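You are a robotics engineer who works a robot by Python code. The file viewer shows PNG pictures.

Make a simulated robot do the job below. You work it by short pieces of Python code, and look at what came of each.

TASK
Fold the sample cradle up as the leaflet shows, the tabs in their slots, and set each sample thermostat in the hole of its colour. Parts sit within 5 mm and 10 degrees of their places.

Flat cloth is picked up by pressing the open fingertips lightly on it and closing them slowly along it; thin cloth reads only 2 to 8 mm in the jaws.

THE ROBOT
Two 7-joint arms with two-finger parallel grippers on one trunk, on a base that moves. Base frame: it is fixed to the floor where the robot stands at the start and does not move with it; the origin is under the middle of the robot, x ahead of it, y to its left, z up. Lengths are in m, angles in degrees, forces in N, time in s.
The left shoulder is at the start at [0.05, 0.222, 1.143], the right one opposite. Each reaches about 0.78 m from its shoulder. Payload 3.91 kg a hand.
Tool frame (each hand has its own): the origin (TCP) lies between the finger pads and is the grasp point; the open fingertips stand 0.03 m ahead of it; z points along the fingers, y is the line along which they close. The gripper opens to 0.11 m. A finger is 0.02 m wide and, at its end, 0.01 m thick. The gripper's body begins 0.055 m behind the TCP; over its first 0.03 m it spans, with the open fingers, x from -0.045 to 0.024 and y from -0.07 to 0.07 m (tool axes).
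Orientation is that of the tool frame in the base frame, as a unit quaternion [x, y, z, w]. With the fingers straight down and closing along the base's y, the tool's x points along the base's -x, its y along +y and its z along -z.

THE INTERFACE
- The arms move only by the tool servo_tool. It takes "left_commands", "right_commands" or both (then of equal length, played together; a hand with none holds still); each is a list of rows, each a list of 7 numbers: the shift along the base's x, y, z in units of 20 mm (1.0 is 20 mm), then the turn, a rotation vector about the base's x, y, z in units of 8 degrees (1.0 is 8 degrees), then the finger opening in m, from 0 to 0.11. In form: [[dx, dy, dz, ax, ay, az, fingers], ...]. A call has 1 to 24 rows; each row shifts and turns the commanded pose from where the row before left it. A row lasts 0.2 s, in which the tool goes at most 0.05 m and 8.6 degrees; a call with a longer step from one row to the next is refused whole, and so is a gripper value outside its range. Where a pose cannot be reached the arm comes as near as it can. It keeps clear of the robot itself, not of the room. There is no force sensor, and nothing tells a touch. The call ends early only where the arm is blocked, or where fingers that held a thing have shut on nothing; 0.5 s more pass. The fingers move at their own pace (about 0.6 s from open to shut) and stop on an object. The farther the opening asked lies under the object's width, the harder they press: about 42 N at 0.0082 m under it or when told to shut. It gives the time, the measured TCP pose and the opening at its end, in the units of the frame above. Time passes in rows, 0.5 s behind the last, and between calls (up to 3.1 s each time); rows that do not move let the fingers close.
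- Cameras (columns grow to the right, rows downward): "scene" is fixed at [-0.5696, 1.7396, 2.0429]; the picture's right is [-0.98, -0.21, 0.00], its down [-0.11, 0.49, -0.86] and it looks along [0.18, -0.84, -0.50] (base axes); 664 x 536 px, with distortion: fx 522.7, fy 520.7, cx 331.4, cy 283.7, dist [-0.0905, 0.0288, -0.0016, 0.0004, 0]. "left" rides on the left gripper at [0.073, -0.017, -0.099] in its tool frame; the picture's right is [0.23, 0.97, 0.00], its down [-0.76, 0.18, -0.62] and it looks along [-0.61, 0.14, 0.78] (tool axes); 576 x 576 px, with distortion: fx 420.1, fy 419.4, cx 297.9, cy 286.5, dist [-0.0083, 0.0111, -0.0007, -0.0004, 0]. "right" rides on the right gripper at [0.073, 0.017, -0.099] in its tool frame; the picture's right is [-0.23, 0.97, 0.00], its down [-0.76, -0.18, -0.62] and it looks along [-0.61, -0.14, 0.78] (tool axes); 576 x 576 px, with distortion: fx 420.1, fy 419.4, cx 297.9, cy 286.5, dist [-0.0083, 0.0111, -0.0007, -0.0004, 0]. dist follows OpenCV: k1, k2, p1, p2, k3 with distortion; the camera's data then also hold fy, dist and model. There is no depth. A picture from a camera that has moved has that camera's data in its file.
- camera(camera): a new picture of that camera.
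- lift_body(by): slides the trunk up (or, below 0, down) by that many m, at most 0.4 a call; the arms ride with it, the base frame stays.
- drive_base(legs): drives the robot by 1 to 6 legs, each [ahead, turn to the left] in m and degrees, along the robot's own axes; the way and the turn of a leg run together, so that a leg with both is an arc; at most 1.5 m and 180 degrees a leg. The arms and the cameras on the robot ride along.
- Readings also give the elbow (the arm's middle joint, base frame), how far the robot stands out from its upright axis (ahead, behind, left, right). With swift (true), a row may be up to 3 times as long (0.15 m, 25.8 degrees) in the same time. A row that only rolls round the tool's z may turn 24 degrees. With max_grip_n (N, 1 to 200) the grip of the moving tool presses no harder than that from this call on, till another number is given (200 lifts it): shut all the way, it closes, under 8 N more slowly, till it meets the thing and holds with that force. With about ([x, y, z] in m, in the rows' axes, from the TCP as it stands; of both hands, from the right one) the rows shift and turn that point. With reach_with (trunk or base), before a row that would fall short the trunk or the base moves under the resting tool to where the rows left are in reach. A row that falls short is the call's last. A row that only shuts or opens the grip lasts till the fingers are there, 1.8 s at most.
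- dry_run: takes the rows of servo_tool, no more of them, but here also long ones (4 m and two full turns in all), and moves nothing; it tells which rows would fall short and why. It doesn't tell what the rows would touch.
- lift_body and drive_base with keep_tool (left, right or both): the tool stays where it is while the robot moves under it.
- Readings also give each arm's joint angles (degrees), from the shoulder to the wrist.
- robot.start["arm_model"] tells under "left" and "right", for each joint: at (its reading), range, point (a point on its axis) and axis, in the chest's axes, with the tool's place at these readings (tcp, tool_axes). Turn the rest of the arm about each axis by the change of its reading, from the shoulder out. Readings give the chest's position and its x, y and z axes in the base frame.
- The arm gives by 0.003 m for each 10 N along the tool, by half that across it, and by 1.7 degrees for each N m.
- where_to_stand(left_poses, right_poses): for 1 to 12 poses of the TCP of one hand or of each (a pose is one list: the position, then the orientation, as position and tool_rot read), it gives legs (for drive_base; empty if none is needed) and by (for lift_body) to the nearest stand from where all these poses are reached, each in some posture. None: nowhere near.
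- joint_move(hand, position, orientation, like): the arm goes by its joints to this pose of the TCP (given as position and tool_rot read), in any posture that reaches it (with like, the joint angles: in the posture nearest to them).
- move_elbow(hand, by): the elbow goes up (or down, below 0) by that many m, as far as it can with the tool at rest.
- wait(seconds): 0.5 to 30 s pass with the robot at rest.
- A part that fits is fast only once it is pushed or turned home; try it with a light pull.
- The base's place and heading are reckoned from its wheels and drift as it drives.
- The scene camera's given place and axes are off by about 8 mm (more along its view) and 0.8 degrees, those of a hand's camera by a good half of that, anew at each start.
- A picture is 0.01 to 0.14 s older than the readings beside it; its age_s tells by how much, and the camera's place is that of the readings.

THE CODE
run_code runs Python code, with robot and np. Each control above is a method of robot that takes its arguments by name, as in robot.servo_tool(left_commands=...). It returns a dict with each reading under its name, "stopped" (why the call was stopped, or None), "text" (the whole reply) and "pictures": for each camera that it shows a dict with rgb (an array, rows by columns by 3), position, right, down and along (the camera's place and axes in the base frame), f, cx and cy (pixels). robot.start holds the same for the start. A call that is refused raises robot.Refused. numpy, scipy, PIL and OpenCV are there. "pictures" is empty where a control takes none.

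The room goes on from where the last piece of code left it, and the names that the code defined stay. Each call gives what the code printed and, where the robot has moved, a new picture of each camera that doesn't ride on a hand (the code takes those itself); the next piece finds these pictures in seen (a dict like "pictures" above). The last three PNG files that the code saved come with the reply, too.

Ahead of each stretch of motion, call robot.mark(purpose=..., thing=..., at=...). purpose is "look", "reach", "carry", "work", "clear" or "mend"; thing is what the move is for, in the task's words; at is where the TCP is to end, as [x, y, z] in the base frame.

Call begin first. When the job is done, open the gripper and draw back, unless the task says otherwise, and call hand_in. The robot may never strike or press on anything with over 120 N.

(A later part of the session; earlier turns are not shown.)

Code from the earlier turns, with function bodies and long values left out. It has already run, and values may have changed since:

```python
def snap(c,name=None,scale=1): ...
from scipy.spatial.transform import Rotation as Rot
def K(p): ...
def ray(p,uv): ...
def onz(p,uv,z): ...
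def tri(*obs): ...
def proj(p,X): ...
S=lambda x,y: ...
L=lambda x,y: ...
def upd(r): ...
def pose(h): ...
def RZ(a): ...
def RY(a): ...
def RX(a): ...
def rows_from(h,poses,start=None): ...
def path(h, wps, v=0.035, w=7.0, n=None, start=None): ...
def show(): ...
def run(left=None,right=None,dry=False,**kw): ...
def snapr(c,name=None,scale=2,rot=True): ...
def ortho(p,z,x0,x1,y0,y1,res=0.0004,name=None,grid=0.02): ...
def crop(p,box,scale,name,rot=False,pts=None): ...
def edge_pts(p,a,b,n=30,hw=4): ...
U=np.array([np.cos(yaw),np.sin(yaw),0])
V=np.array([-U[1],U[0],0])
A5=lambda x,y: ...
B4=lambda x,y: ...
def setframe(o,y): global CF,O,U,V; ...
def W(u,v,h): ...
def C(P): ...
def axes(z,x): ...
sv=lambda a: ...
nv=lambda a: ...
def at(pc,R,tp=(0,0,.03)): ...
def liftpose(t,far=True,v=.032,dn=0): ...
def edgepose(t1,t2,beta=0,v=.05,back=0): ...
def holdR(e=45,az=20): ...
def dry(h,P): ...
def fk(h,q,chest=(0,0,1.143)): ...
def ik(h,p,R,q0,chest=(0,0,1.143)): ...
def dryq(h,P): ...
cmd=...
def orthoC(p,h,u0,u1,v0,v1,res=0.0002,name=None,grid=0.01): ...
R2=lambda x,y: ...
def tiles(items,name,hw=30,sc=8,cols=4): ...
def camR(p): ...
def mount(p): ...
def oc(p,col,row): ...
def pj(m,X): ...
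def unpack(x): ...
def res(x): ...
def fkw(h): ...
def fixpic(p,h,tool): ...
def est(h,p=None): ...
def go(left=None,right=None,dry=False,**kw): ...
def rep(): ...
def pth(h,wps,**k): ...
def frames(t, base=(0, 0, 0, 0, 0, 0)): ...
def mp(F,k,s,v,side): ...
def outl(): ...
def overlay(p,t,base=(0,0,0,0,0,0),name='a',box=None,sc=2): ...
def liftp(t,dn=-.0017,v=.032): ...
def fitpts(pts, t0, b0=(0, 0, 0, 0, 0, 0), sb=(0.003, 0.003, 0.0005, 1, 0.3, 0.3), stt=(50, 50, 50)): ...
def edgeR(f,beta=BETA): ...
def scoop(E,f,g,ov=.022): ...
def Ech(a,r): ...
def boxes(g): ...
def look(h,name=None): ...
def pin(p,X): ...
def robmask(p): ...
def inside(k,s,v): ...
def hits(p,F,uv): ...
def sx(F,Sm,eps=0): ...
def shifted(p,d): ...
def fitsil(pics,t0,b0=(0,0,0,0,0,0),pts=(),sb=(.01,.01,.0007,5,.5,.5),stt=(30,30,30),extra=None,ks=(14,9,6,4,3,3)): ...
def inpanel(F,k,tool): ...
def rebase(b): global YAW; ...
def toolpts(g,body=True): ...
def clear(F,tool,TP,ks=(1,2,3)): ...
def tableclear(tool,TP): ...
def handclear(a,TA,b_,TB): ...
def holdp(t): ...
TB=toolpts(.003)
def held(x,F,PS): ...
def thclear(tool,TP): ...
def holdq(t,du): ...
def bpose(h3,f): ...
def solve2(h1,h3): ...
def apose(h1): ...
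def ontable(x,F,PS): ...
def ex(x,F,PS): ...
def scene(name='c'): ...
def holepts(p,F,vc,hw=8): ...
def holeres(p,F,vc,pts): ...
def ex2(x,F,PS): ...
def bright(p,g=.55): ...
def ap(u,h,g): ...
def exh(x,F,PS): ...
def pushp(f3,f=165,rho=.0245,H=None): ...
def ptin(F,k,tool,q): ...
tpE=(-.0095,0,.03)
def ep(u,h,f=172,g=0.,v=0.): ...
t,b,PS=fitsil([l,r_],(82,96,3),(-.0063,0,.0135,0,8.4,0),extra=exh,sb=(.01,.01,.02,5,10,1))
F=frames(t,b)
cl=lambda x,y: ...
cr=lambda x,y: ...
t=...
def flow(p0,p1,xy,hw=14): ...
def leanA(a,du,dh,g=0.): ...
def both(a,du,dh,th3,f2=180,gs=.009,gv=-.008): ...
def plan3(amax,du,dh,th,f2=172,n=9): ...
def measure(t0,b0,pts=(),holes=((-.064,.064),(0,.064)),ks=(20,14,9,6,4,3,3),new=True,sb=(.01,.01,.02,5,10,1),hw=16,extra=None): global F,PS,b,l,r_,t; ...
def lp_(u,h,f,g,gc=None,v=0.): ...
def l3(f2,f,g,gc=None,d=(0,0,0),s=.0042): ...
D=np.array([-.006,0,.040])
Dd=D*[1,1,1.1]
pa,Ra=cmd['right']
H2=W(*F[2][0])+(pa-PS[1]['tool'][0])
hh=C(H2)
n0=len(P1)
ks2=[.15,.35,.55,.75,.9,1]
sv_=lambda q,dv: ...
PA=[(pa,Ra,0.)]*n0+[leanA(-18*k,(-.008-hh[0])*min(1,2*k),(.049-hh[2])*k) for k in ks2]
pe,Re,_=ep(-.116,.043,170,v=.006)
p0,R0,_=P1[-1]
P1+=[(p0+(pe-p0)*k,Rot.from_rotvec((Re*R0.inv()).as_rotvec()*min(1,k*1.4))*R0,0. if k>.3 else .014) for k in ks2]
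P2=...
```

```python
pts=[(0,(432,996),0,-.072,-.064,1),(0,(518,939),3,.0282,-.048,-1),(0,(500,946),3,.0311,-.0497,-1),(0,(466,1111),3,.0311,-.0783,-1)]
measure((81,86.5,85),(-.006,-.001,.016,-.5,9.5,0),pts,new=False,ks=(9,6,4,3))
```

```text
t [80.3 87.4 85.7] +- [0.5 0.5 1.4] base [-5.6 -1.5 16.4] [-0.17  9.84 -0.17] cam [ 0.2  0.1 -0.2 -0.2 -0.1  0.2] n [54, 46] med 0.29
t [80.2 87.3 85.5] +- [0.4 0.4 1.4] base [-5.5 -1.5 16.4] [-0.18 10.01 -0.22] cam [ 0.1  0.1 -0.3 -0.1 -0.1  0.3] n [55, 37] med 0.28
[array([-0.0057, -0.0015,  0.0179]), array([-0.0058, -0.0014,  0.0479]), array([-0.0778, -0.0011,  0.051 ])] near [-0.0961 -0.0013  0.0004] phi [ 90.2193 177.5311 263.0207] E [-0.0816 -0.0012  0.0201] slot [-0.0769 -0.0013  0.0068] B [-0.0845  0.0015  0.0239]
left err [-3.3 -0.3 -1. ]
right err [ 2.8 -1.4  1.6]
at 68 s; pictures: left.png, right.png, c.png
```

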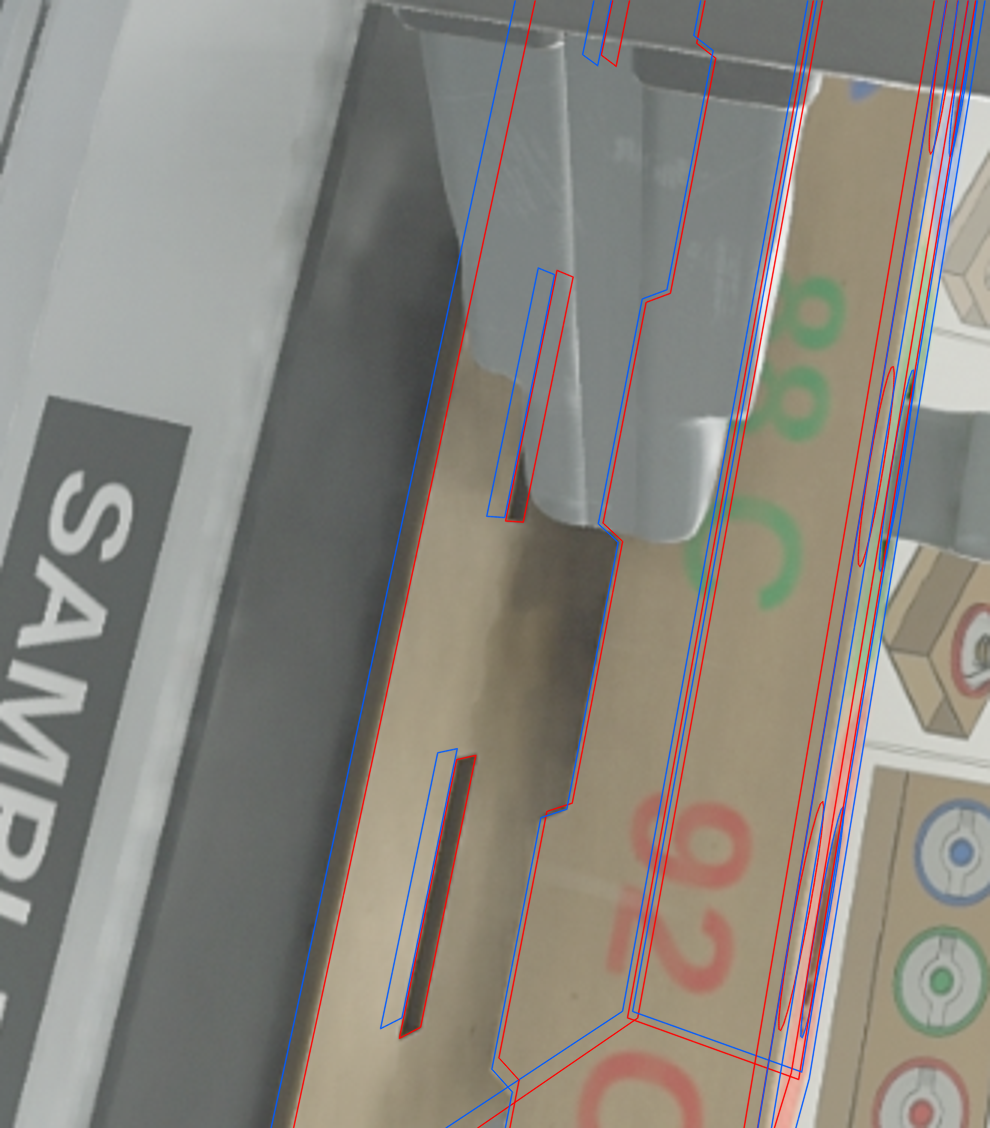

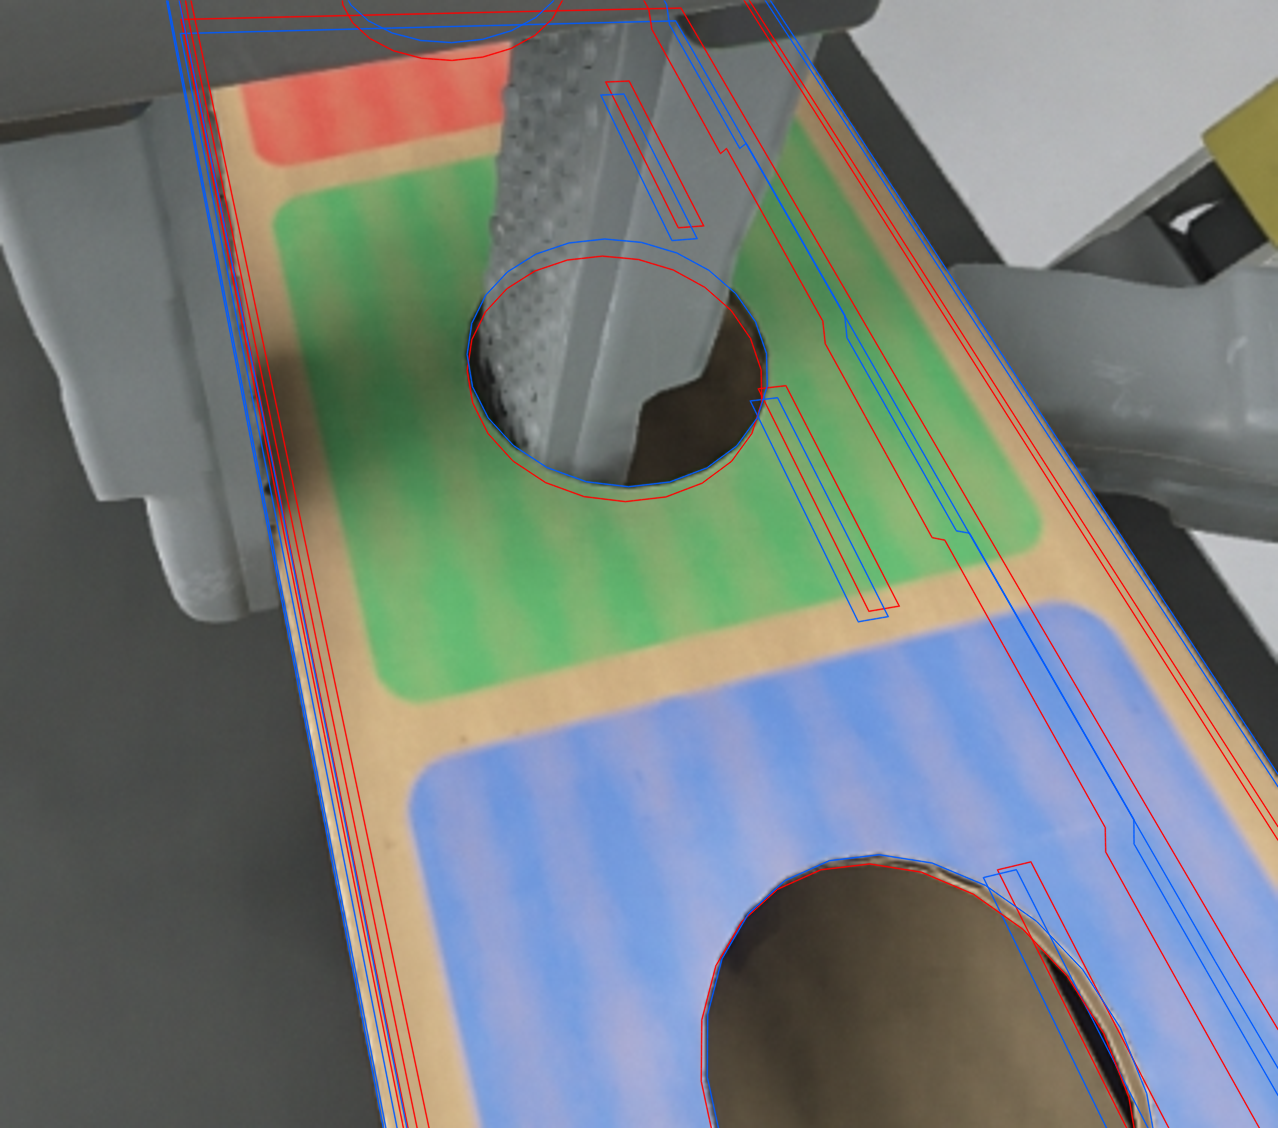

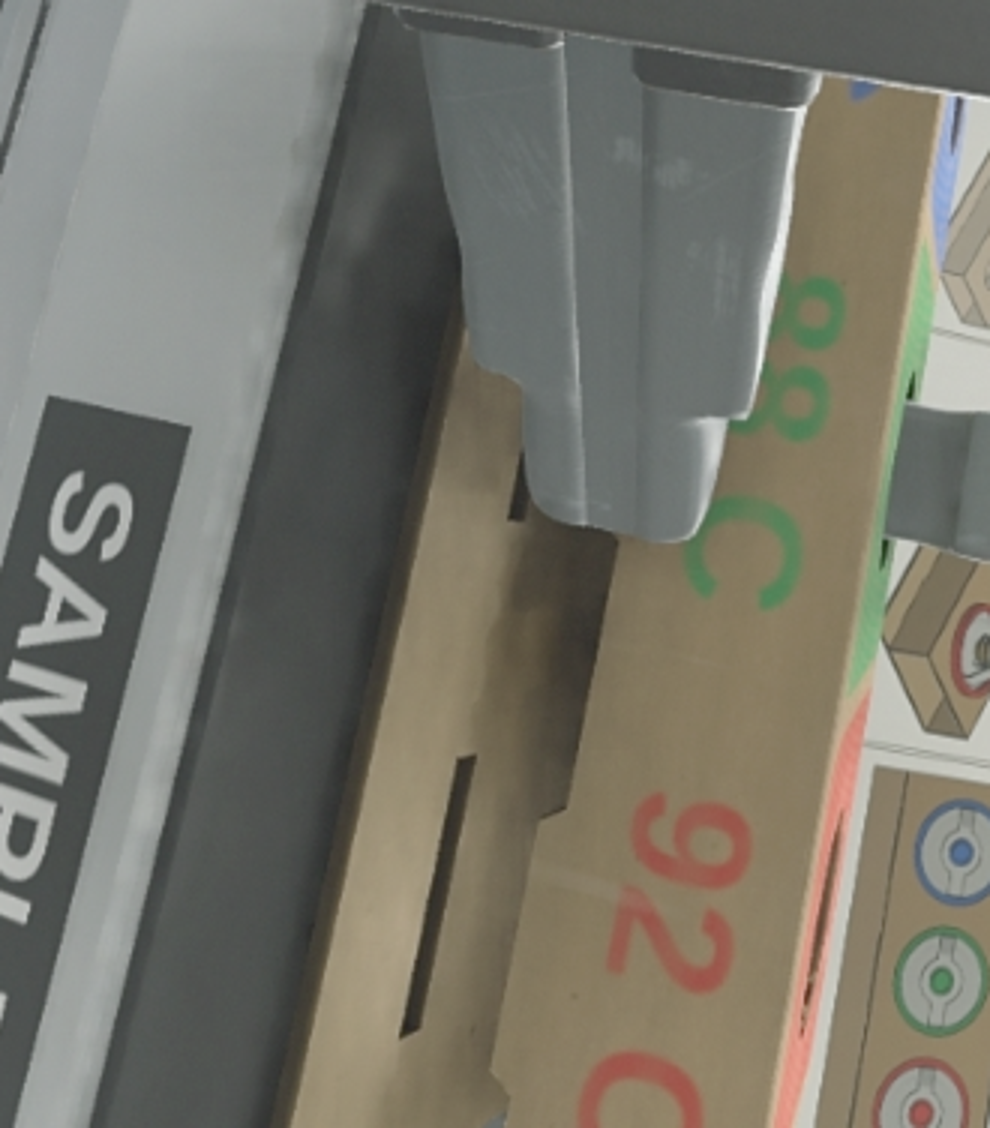

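```python
pa,Ra=cmd['right']
PA=[(pa-U*d,Ra,0.) for d in(.003,.006,.0085)]
robot.mark(purpose='work',thing='sample cradle, fold 3',at=list(map(float,PA[-1][0])))
go(None,PA)
measure((80.5,87,104),(-.014,-.0015,.016,-.2,10,0),ks=(14,9,6,4,3))
```

```text
left tipC [-89.2  -7.1  24.7] err [array([-2.8, -0.7, -1.2]), array([-3.8, -0.8, -1.1])] rot [ 0.2  0.9 -0.4] g 0.0 [43.3, 48.2, -113.7, 124.0, -60.3, -72.2, -154.9]
right tipC [-25.8  -1.6  32.3] err [array([ 2.8, -1.7,  2.1]), array([ 2.5, -2.5,  1.9])] rot [-0.1 -0.7 -0.2] g 0.0247 [82.9, -7.1, -99.2, 68.1, -94.2, 79.5, -22.2]
t 69.0 [0.0593, -0.0002, 1.1444]
t [ 81.7  87.5 102. ] +- [0.7 0.6 1.3] base [-14.7  -2.9  17. ] [-0.68  9.12 -0.7 ] cam [ 0.2  0.2  0.7 -0.2 -0.2 -0.7] n [60, 33] med 0.5
t [81.5 86.7 88.6] +- [ 0.5  0.4 18.4] base [-14.8  -2.7  16.5] [-0.29  9.02 -0.85] cam [ 0.4  0.1  0.3 -0.4 -0.1 -0.3] n [62, 31] med 0.47
[array([-0.0151, -0.0026,  0.018 ]), array([-0.0153, -0.0022,  0.048 ]), array([-0.0872, -0.0016,  0.0515])] near [-0.1057 -0.0022  0.0021] phi [ 90.5204 177.2109 265.7709] E [-0.0895 -0.0021  0.0205] slot [-0.0864 -0.0023  0.0082] B [-0.0844  0.0009  0.0249]
left err [-3.2 -0.8 -0.1]
right err [ 2.  -2.   1.7]
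at 69 s; pictures: scene, left.png, right.png, c.png
```

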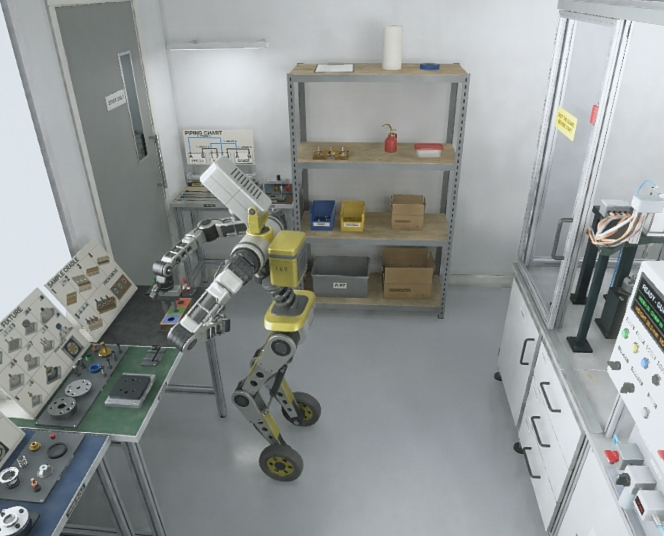

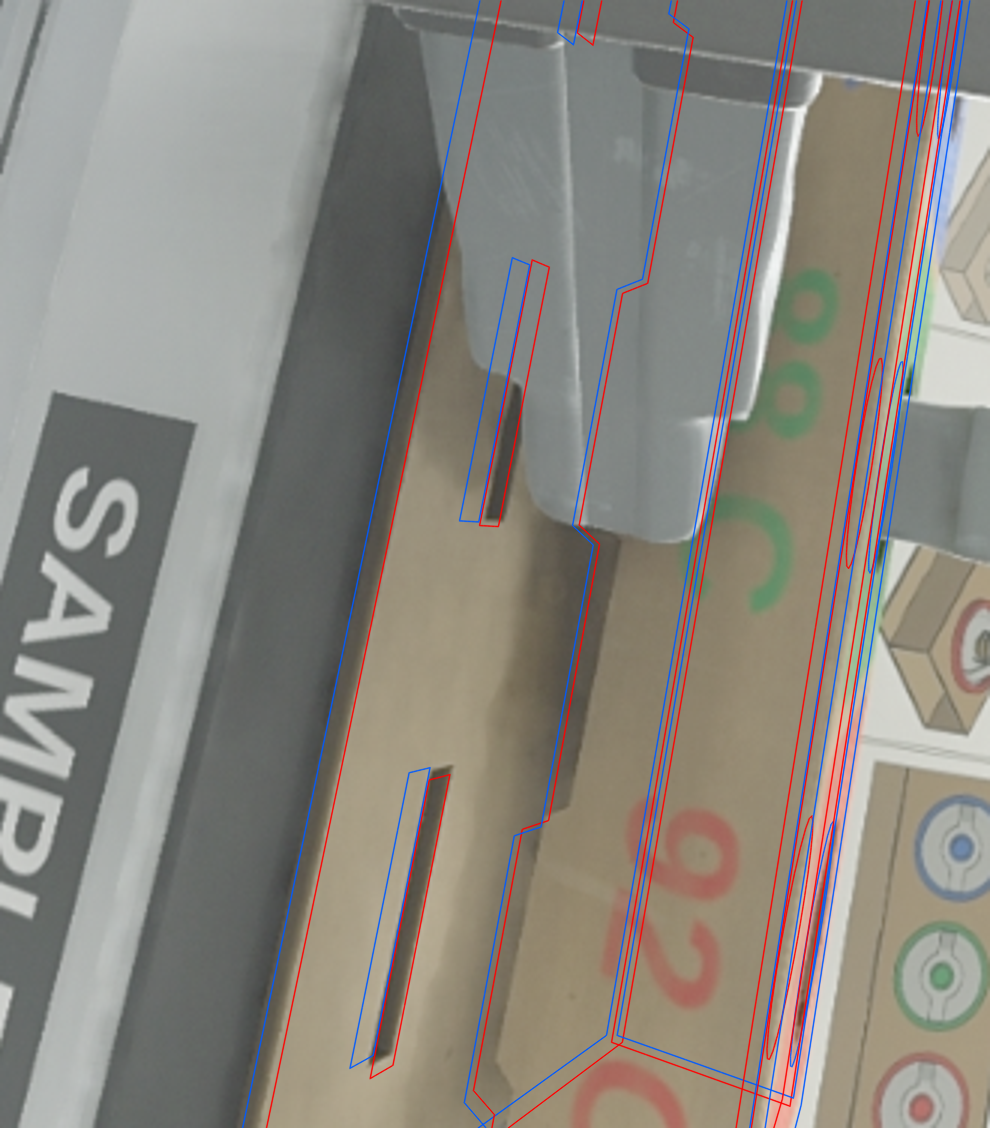

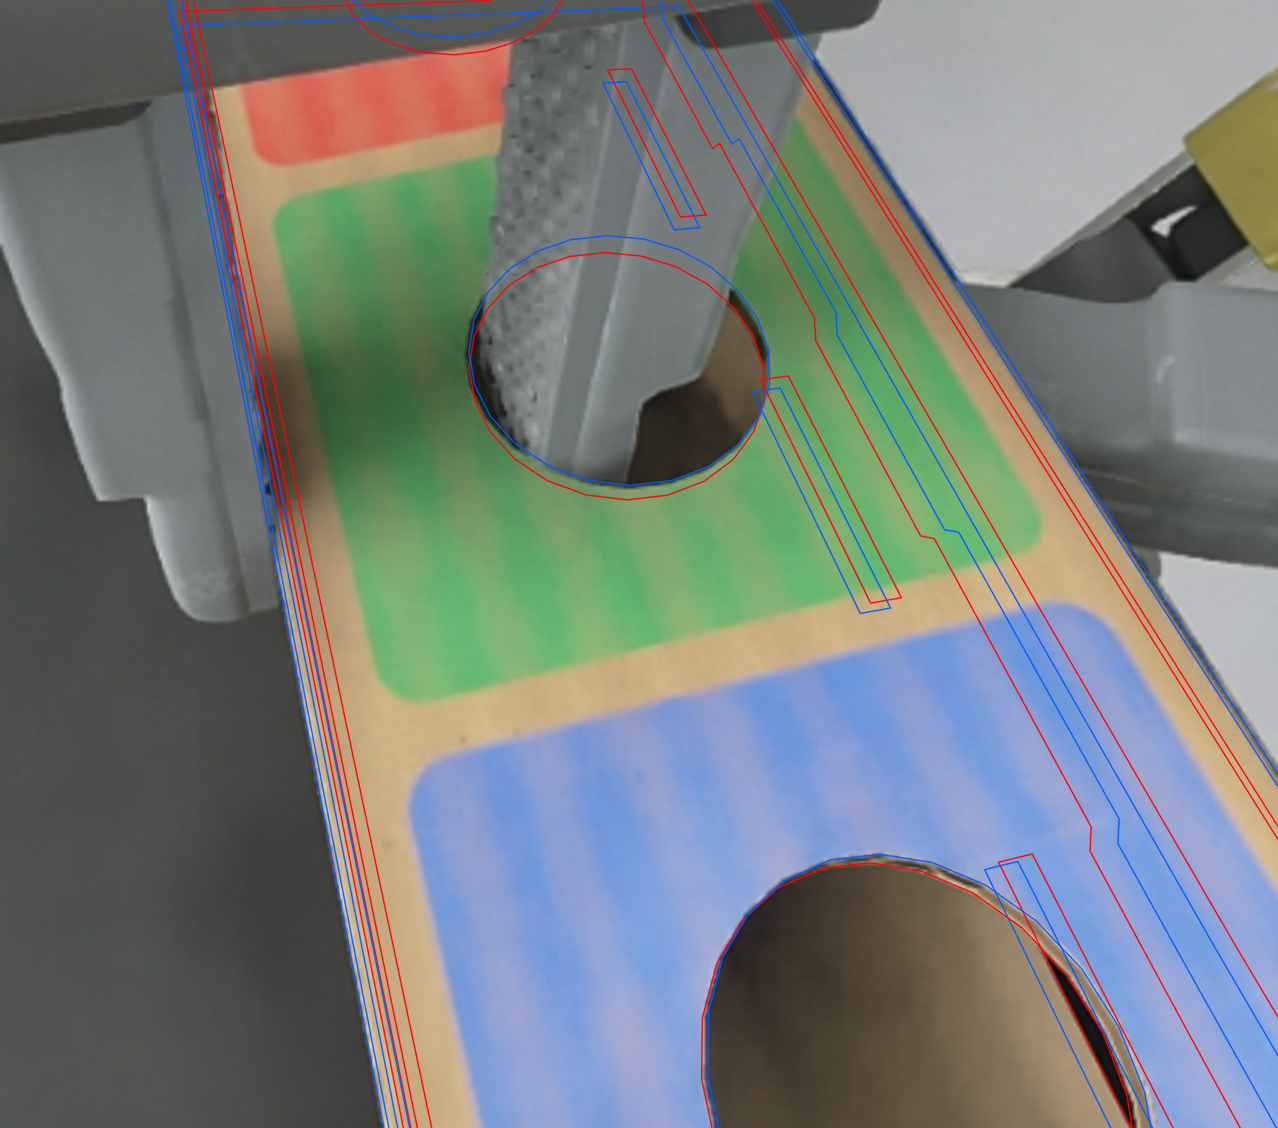

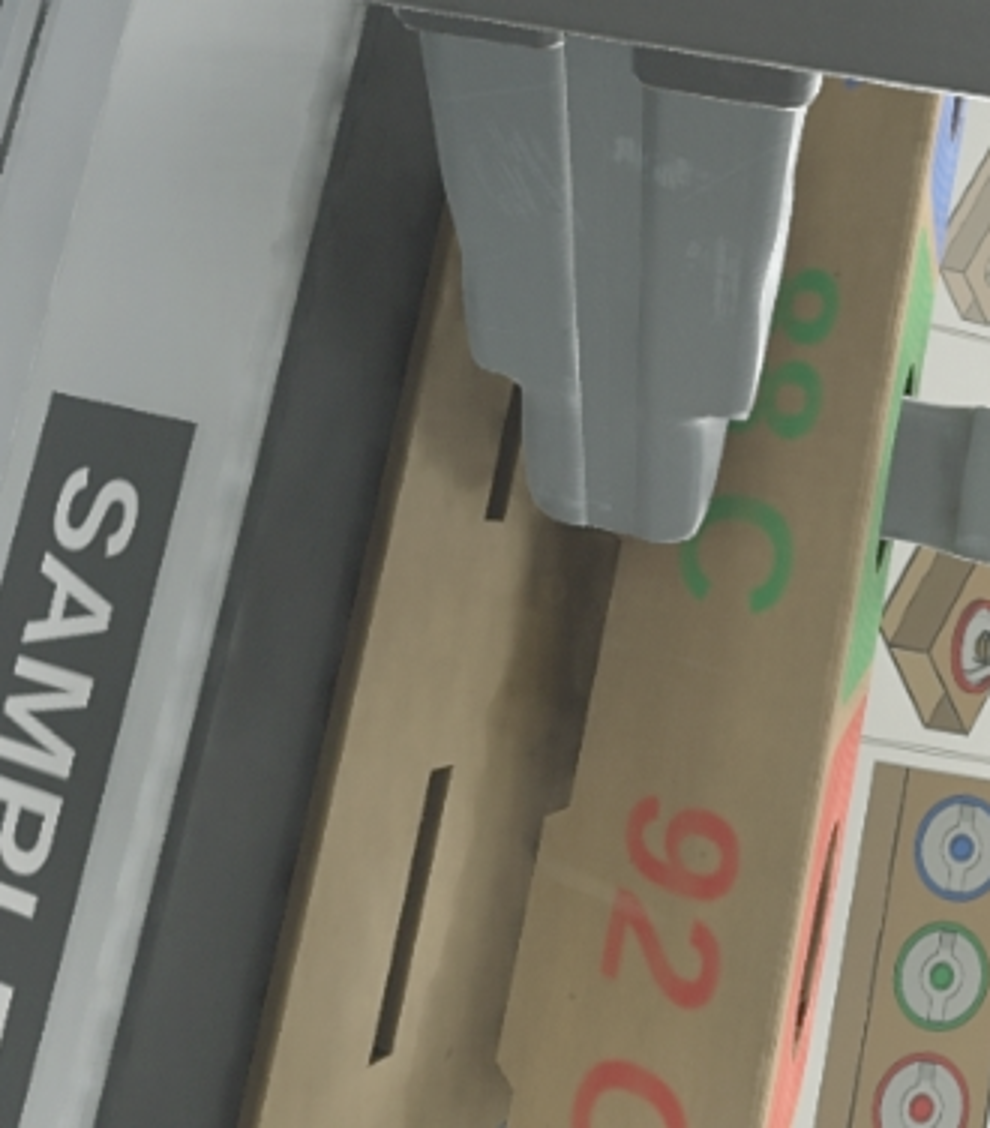

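```python
pts=[(0,cl(412,914),0,-.072,-.064,1),(0,cl(570,806),3,.0282,-.048,-1),(0,cl(544,816),3,.0311,-.0497,-1),(0,cl(496,1059),3,.0311,-.0783,-1),(0,cl(816,936),2,.036,-.064,-1)]
measure((80.5,87,104),(-.014,-.0015,.016,-.2,10,0),pts,ks=(5,4,3),new=False)
if t[2]>98:
    pa,Ra=cmd['right'];H2=W(*F[2][0])+(pa-PS[1]['tool'][0]);hh=C(H2);print('unloaded hinge2',hh)
    def aat(u,h,tilt,g=0.): return leanA(-tilt,u-hh[0],h-hh[2],g)
    PA=[aat(-.014,hh[2],0),aat(-.011,hh[2],0),aat(-.010,hh[2],0),aat(-.010,.043,.2),aat(-.010,.038,.5),aat(-.010,.034,.8),aat(-.010,.0315,.8),aat(-.010,.0308,.8)]
    P1=[ep(-.085,.0255,170,v=.002),ep(-.090,.0255,170,v=.002),ep(-.097,.026,170,v=.002),lp_(-.098,.024,170,.010),lp_(-.098,.021,170,.02),lp_(-.098,.019,170,.027),lp_(-.096,.018,170,.027),lp_(-.094,.018,170,.027)]
    robot.mark(purpose='work',thing='sample cradle, tabs',at=list(map(float,PA[-1][0])))
    if go(P1,PA): l=look('left');r_=look('right')
```

```text
t [ 81.2  86.7 104.6] +- [0.6 0.6 0.7] base [-14.4  -2.4  16.5] [-0.32  9.21 -0.89] cam [ 0.  -0.1  0.6  0.   0.1 -0.6] n [60, 36] med 0.43
t [ 80.5  87.3 103.8] +- [0.6 0.5 0.7] base [-14.5  -2.4  17.3] [-0.46  9.66 -0.73] cam [ 0.  -0.1  0.4 -0.   0.1 -0.4] n [53, 46] med 0.55
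[array([-0.0147, -0.0024,  0.0187]), array([-0.0148, -0.002 ,  0.0487]), array([-0.0867, -0.0012,  0.0519])] near [-0.1052 -0.0017  0.0018] phi [ 90.1657 177.4793 281.2744] E [-0.0807 -0.0017  0.0214] slot [-0.086  -0.0018  0.0081] B [-0.0848  0.0008  0.0249]
left err [-3.6 -0.9 -0.1]
right err [ 2.4 -1.9  1.6]
unloaded hinge2 [-0.0172 -0.0001  0.0472]
left tipC [-98.1  -8.9  30.2] err [array([-1.3, -0.3, -2.1]), array([-1.8, -0.7, -0.4])] rot [ 0.3  1.2 -0.5] g 0.0273 [42.6, 48.3, -113.6, 126.1, -60.1, -73.2, -156.8]
right tipC [-18.7  -0.5  15.5] err [array([ 2.7, -0.7,  1.1]), array([ 2.6, -1.5,  2.2])] rot [ 0.1  0.  -0.4] g 0.0247 [81.1, -8.3, -100.1, 64.5, -95.0, 77.9, -24.0]
t 71.0 [0.0593, -0.0002, 1.1444]
at 71 s; pictures: scene, c.png, left.png, right.png
```

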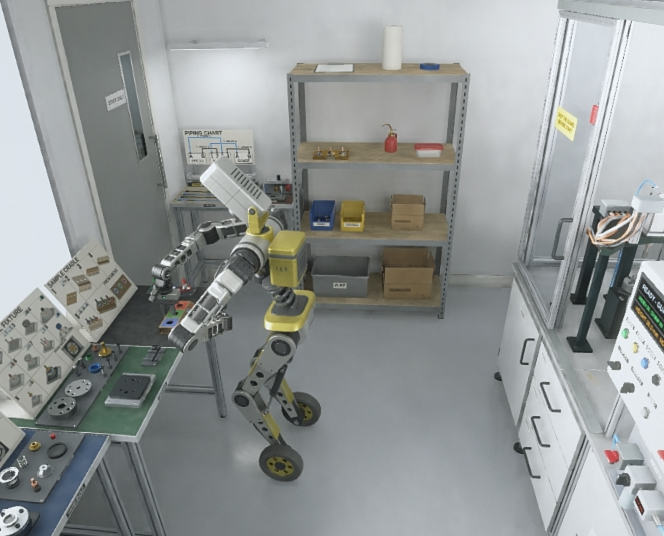

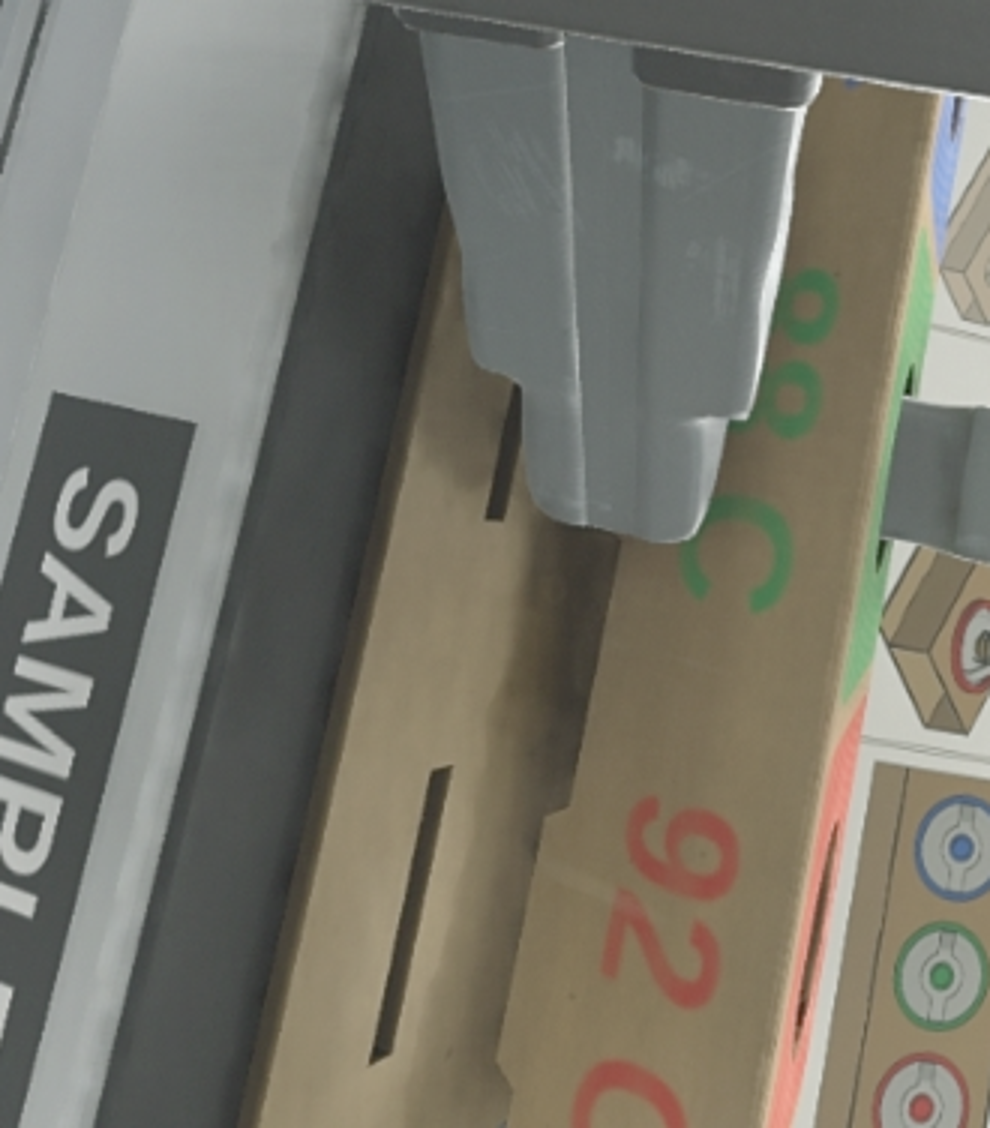

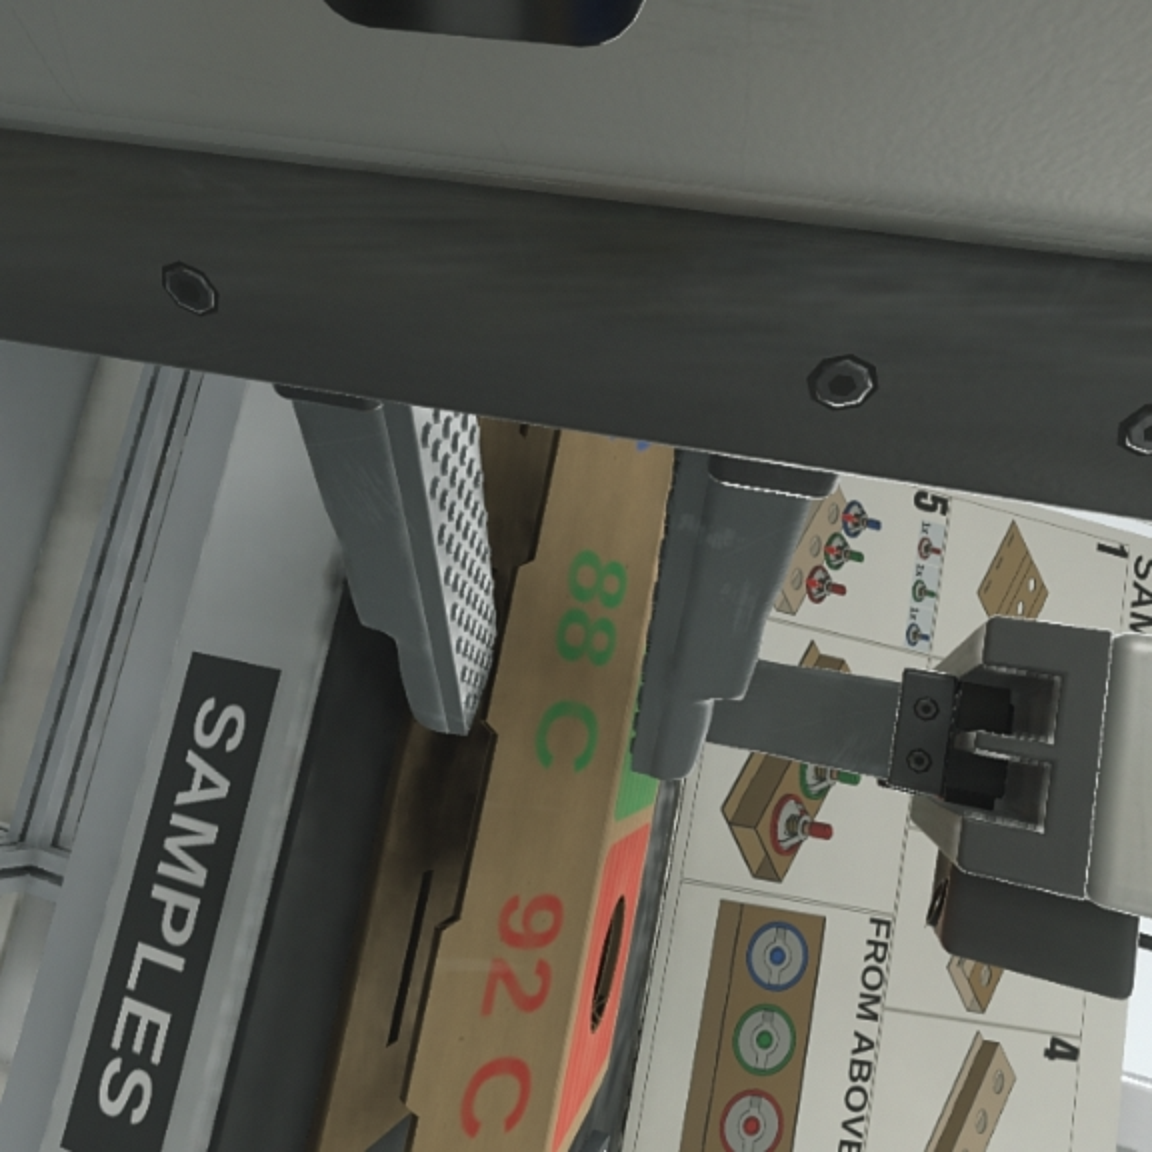

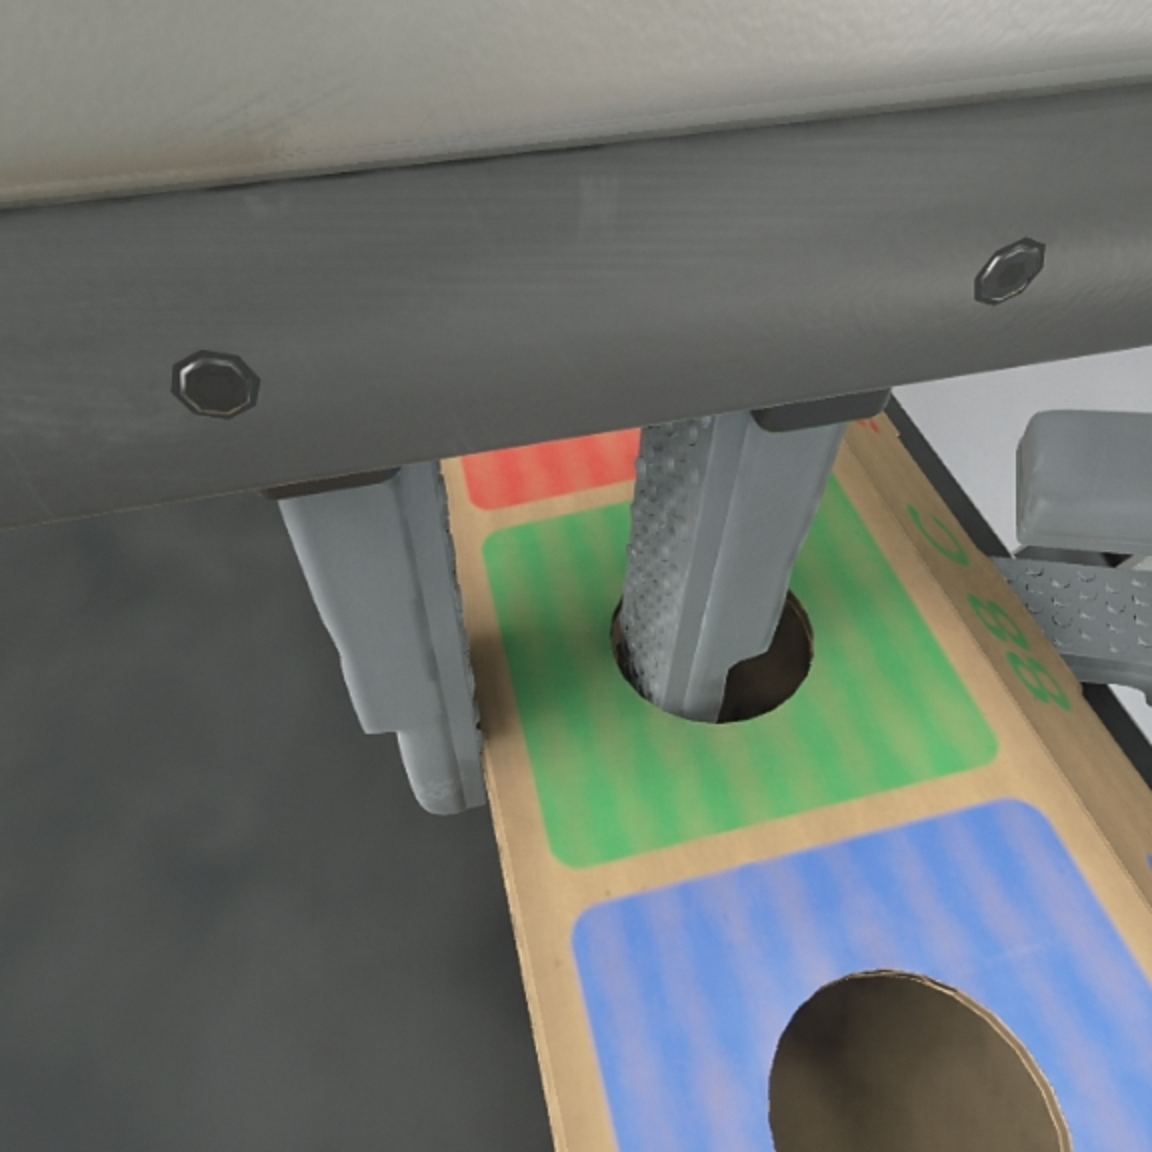

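```python
measure((90,87,48),(-.0075,-.001,0,-.3,0,0),new=True)
print(tpE)
```

```text
t [89.8 86.1 40.8] +- [0.6 0.6 0.8] base [-7.5 -1.3  1.1] [-0.77  0.32  0.  ] cam [-0.1 -0.3 -0.4  0.1  0.3  0.4] n [65, 58] med 0.32
t [89.9 86.  40.8] +- [0.6 0.6 0.8] base [-7.5 -1.5  1.1] [-0.8   0.32  0.03] cam [-0.1 -0.2 -0.4  0.1  0.2  0.4] n [64, 58] med 0.37
[array([-0.0075, -0.0015,  0.0026]), array([-0.0076, -0.0015,  0.0326]), array([-0.0795, -0.0005,  0.0373])] near [-0.0995 -0.0002  0.0006] phi [ 90.2492 176.2544 217.0207] E [-0.1043 -0.0001  0.0186] slot [-0.0795 -0.0005  0.0037] B [-0.0937 -0.0008  0.0297]
left err [-1.9 -0.5 -0.9]
right err [ 2.4 -1.5  2.5]
(-0.0095, 0, 0.03)
at 71 s; pictures: left.png, right.png, c.png
```

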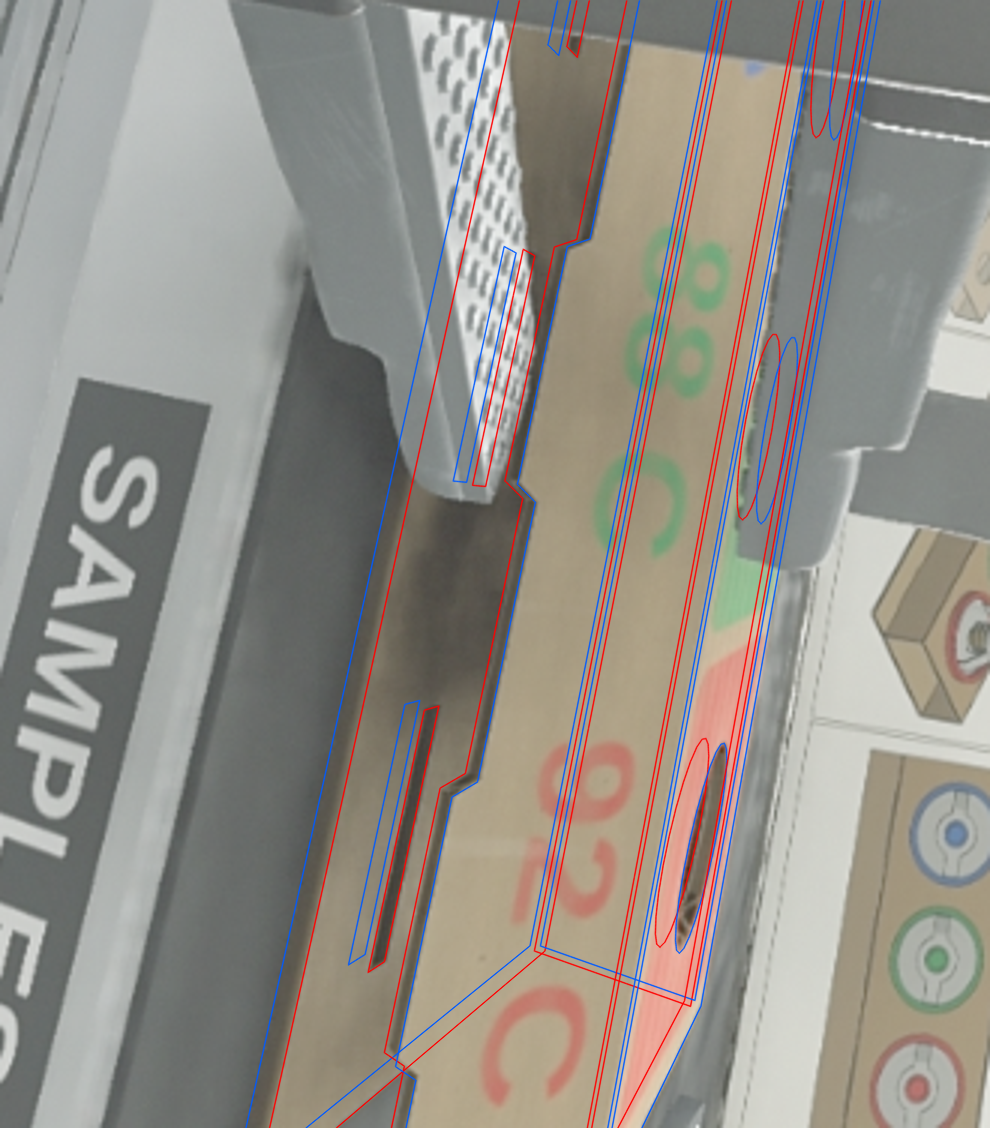

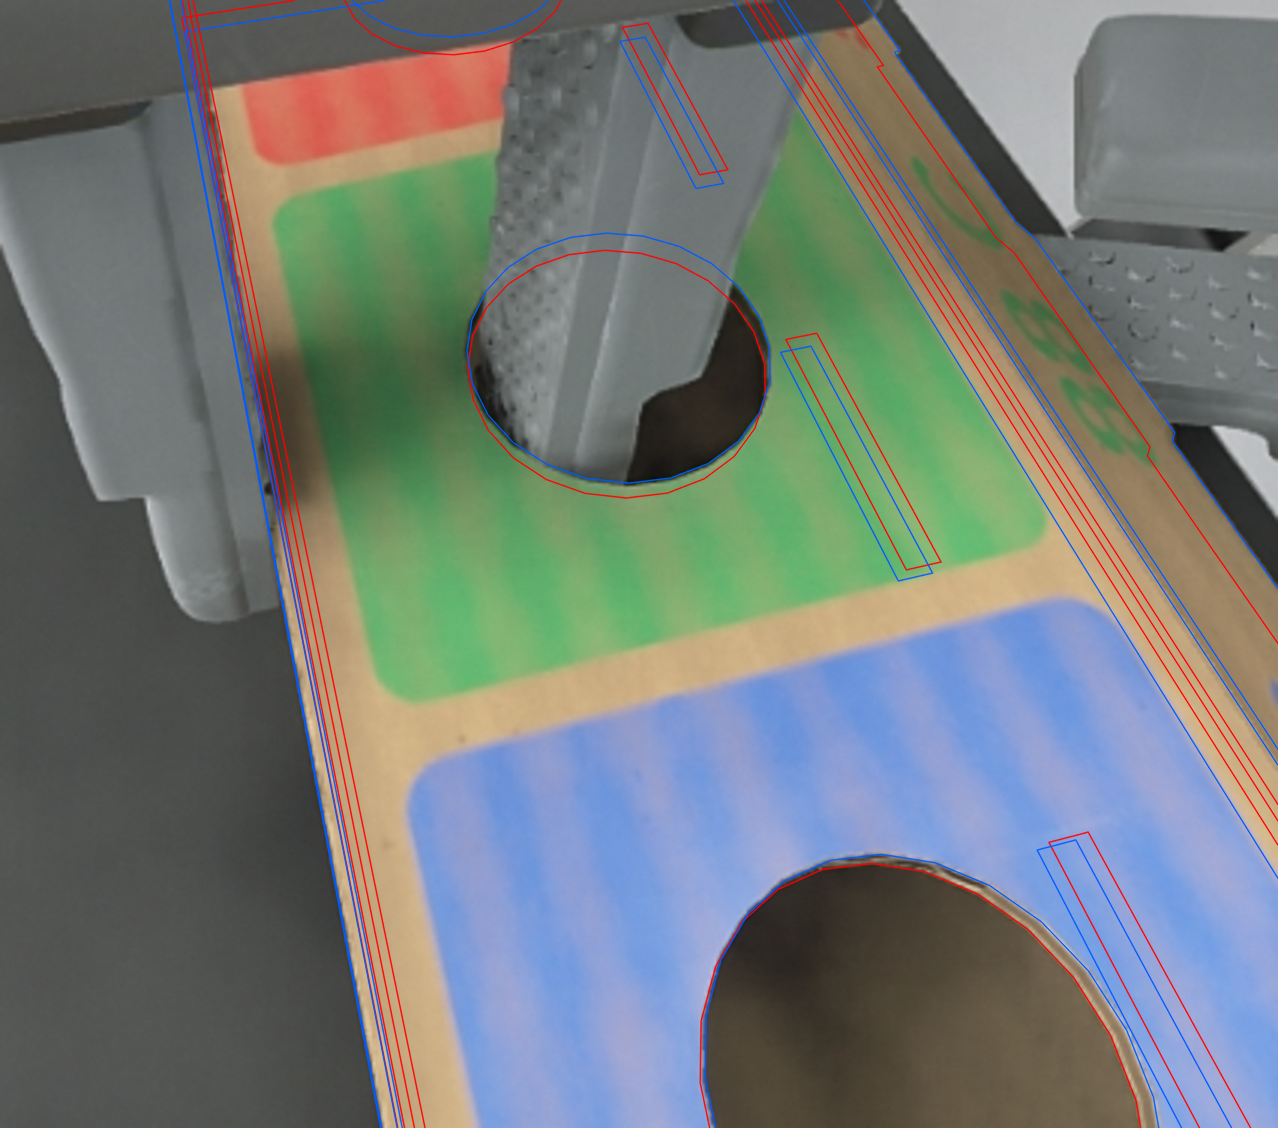

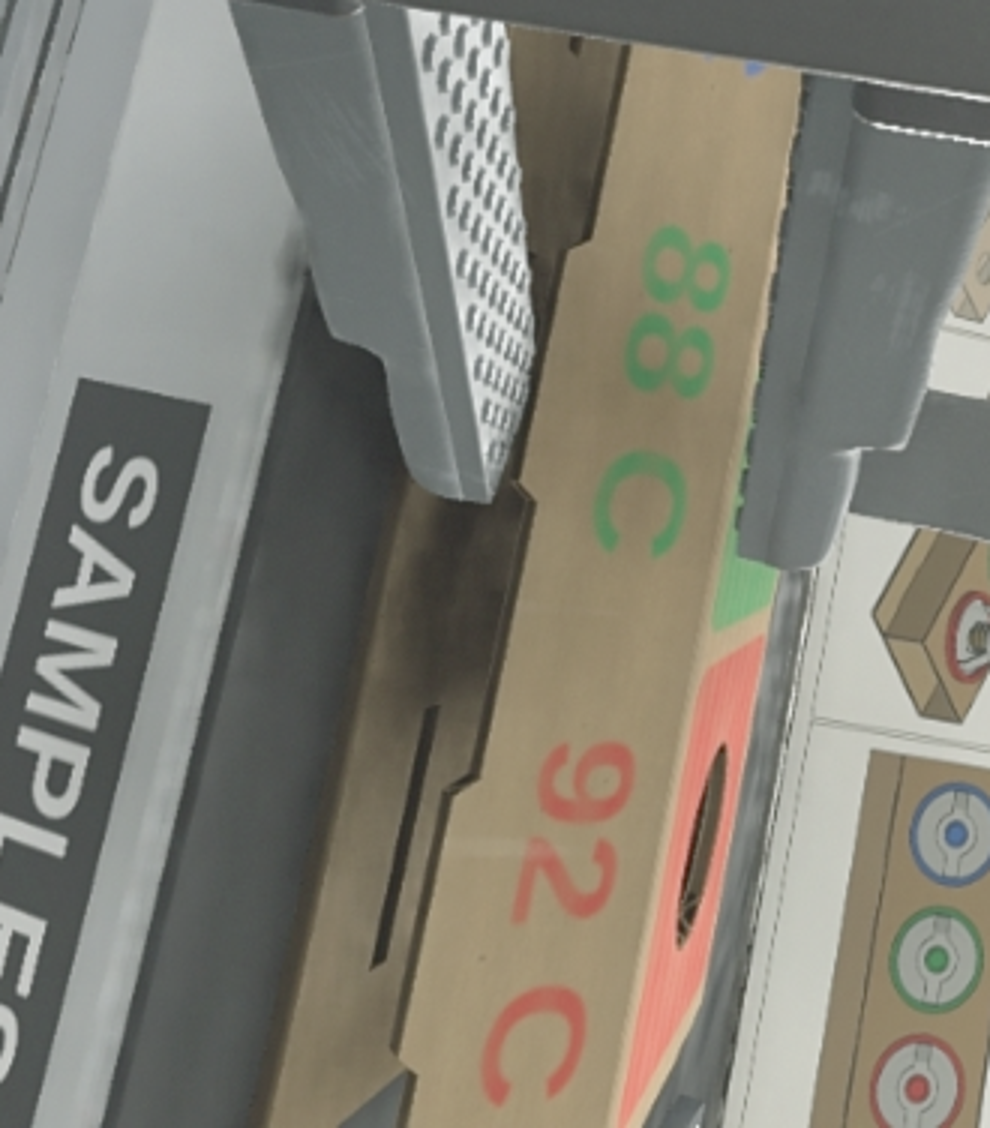

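```python
w=[lp_(-.109,.017,170,.027,v=.002)+(.004,)]
robot.mark(purpose='mend',thing='tab wall of the sample cradle',at=[float(x) for x in w[-1][0]])
r=go(pth('left',w))
if r: measure((90,87,54),(-.009,-.001,0,-.5,0,0))
```

```text
left tipC [-111.2   -6.9   32.2] err [array([ 0.1, -0.3,  1.4]), array([ 0.4, -1. ,  1.4])] rot [ 0.2  0.5 -0.2] g 0.0269 [40.7, 48.1, -114.3, 126.7, -62.7, -75.3, -157.5]
right tipC [-21.2  -0.2  14.4] err [array([-0.1, -1.1, -0.1]), array([ 0.1, -0.6,  1.3])] rot [ 0.  -0.4 -0.2] g 0.0247 [81.1, -8.2, -100.4, 65.4, -95.5, 77.6, -23.3]
t 72.1 [0.059, -0.0003, 1.1445]
t [89.3 87.7 53.2] +- [2.6 3.  0.8] base [-10.3  -1.    0.5] [-0.65 -0.21 -0.03] cam [-0.1 -0.1 -0.6  0.1  0.1  0.6] n [67, 26] med 0.22
t [91.5 85.3 53.1] +- [0.6 0.6 0.8] base [-9.  -1.1  0.6] [-0.62  0.17 -0.14] cam [ 0.  -0.  -0.5 -0.   0.   0.5] n [67, 34] med 0.21
[array([-0.009 , -0.0011,  0.0021]), array([-0.0099, -0.001 ,  0.0321]), array([-0.0818, -0.0002,  0.0359])] near [-0.101  -0.0001  0.0003] phi [ 91.6772 176.9386 230.0126] E [-0.1018 -0.0001  0.0121] slot [-0.081  -0.0003  0.0034] B [-0.1064  0.0015  0.0313]
left err [ 0.3 -0.4  1.2]
right err [ 0.  -1.1  1.3]
at 72 s; pictures: scene, left.png, right.png, c.png
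```

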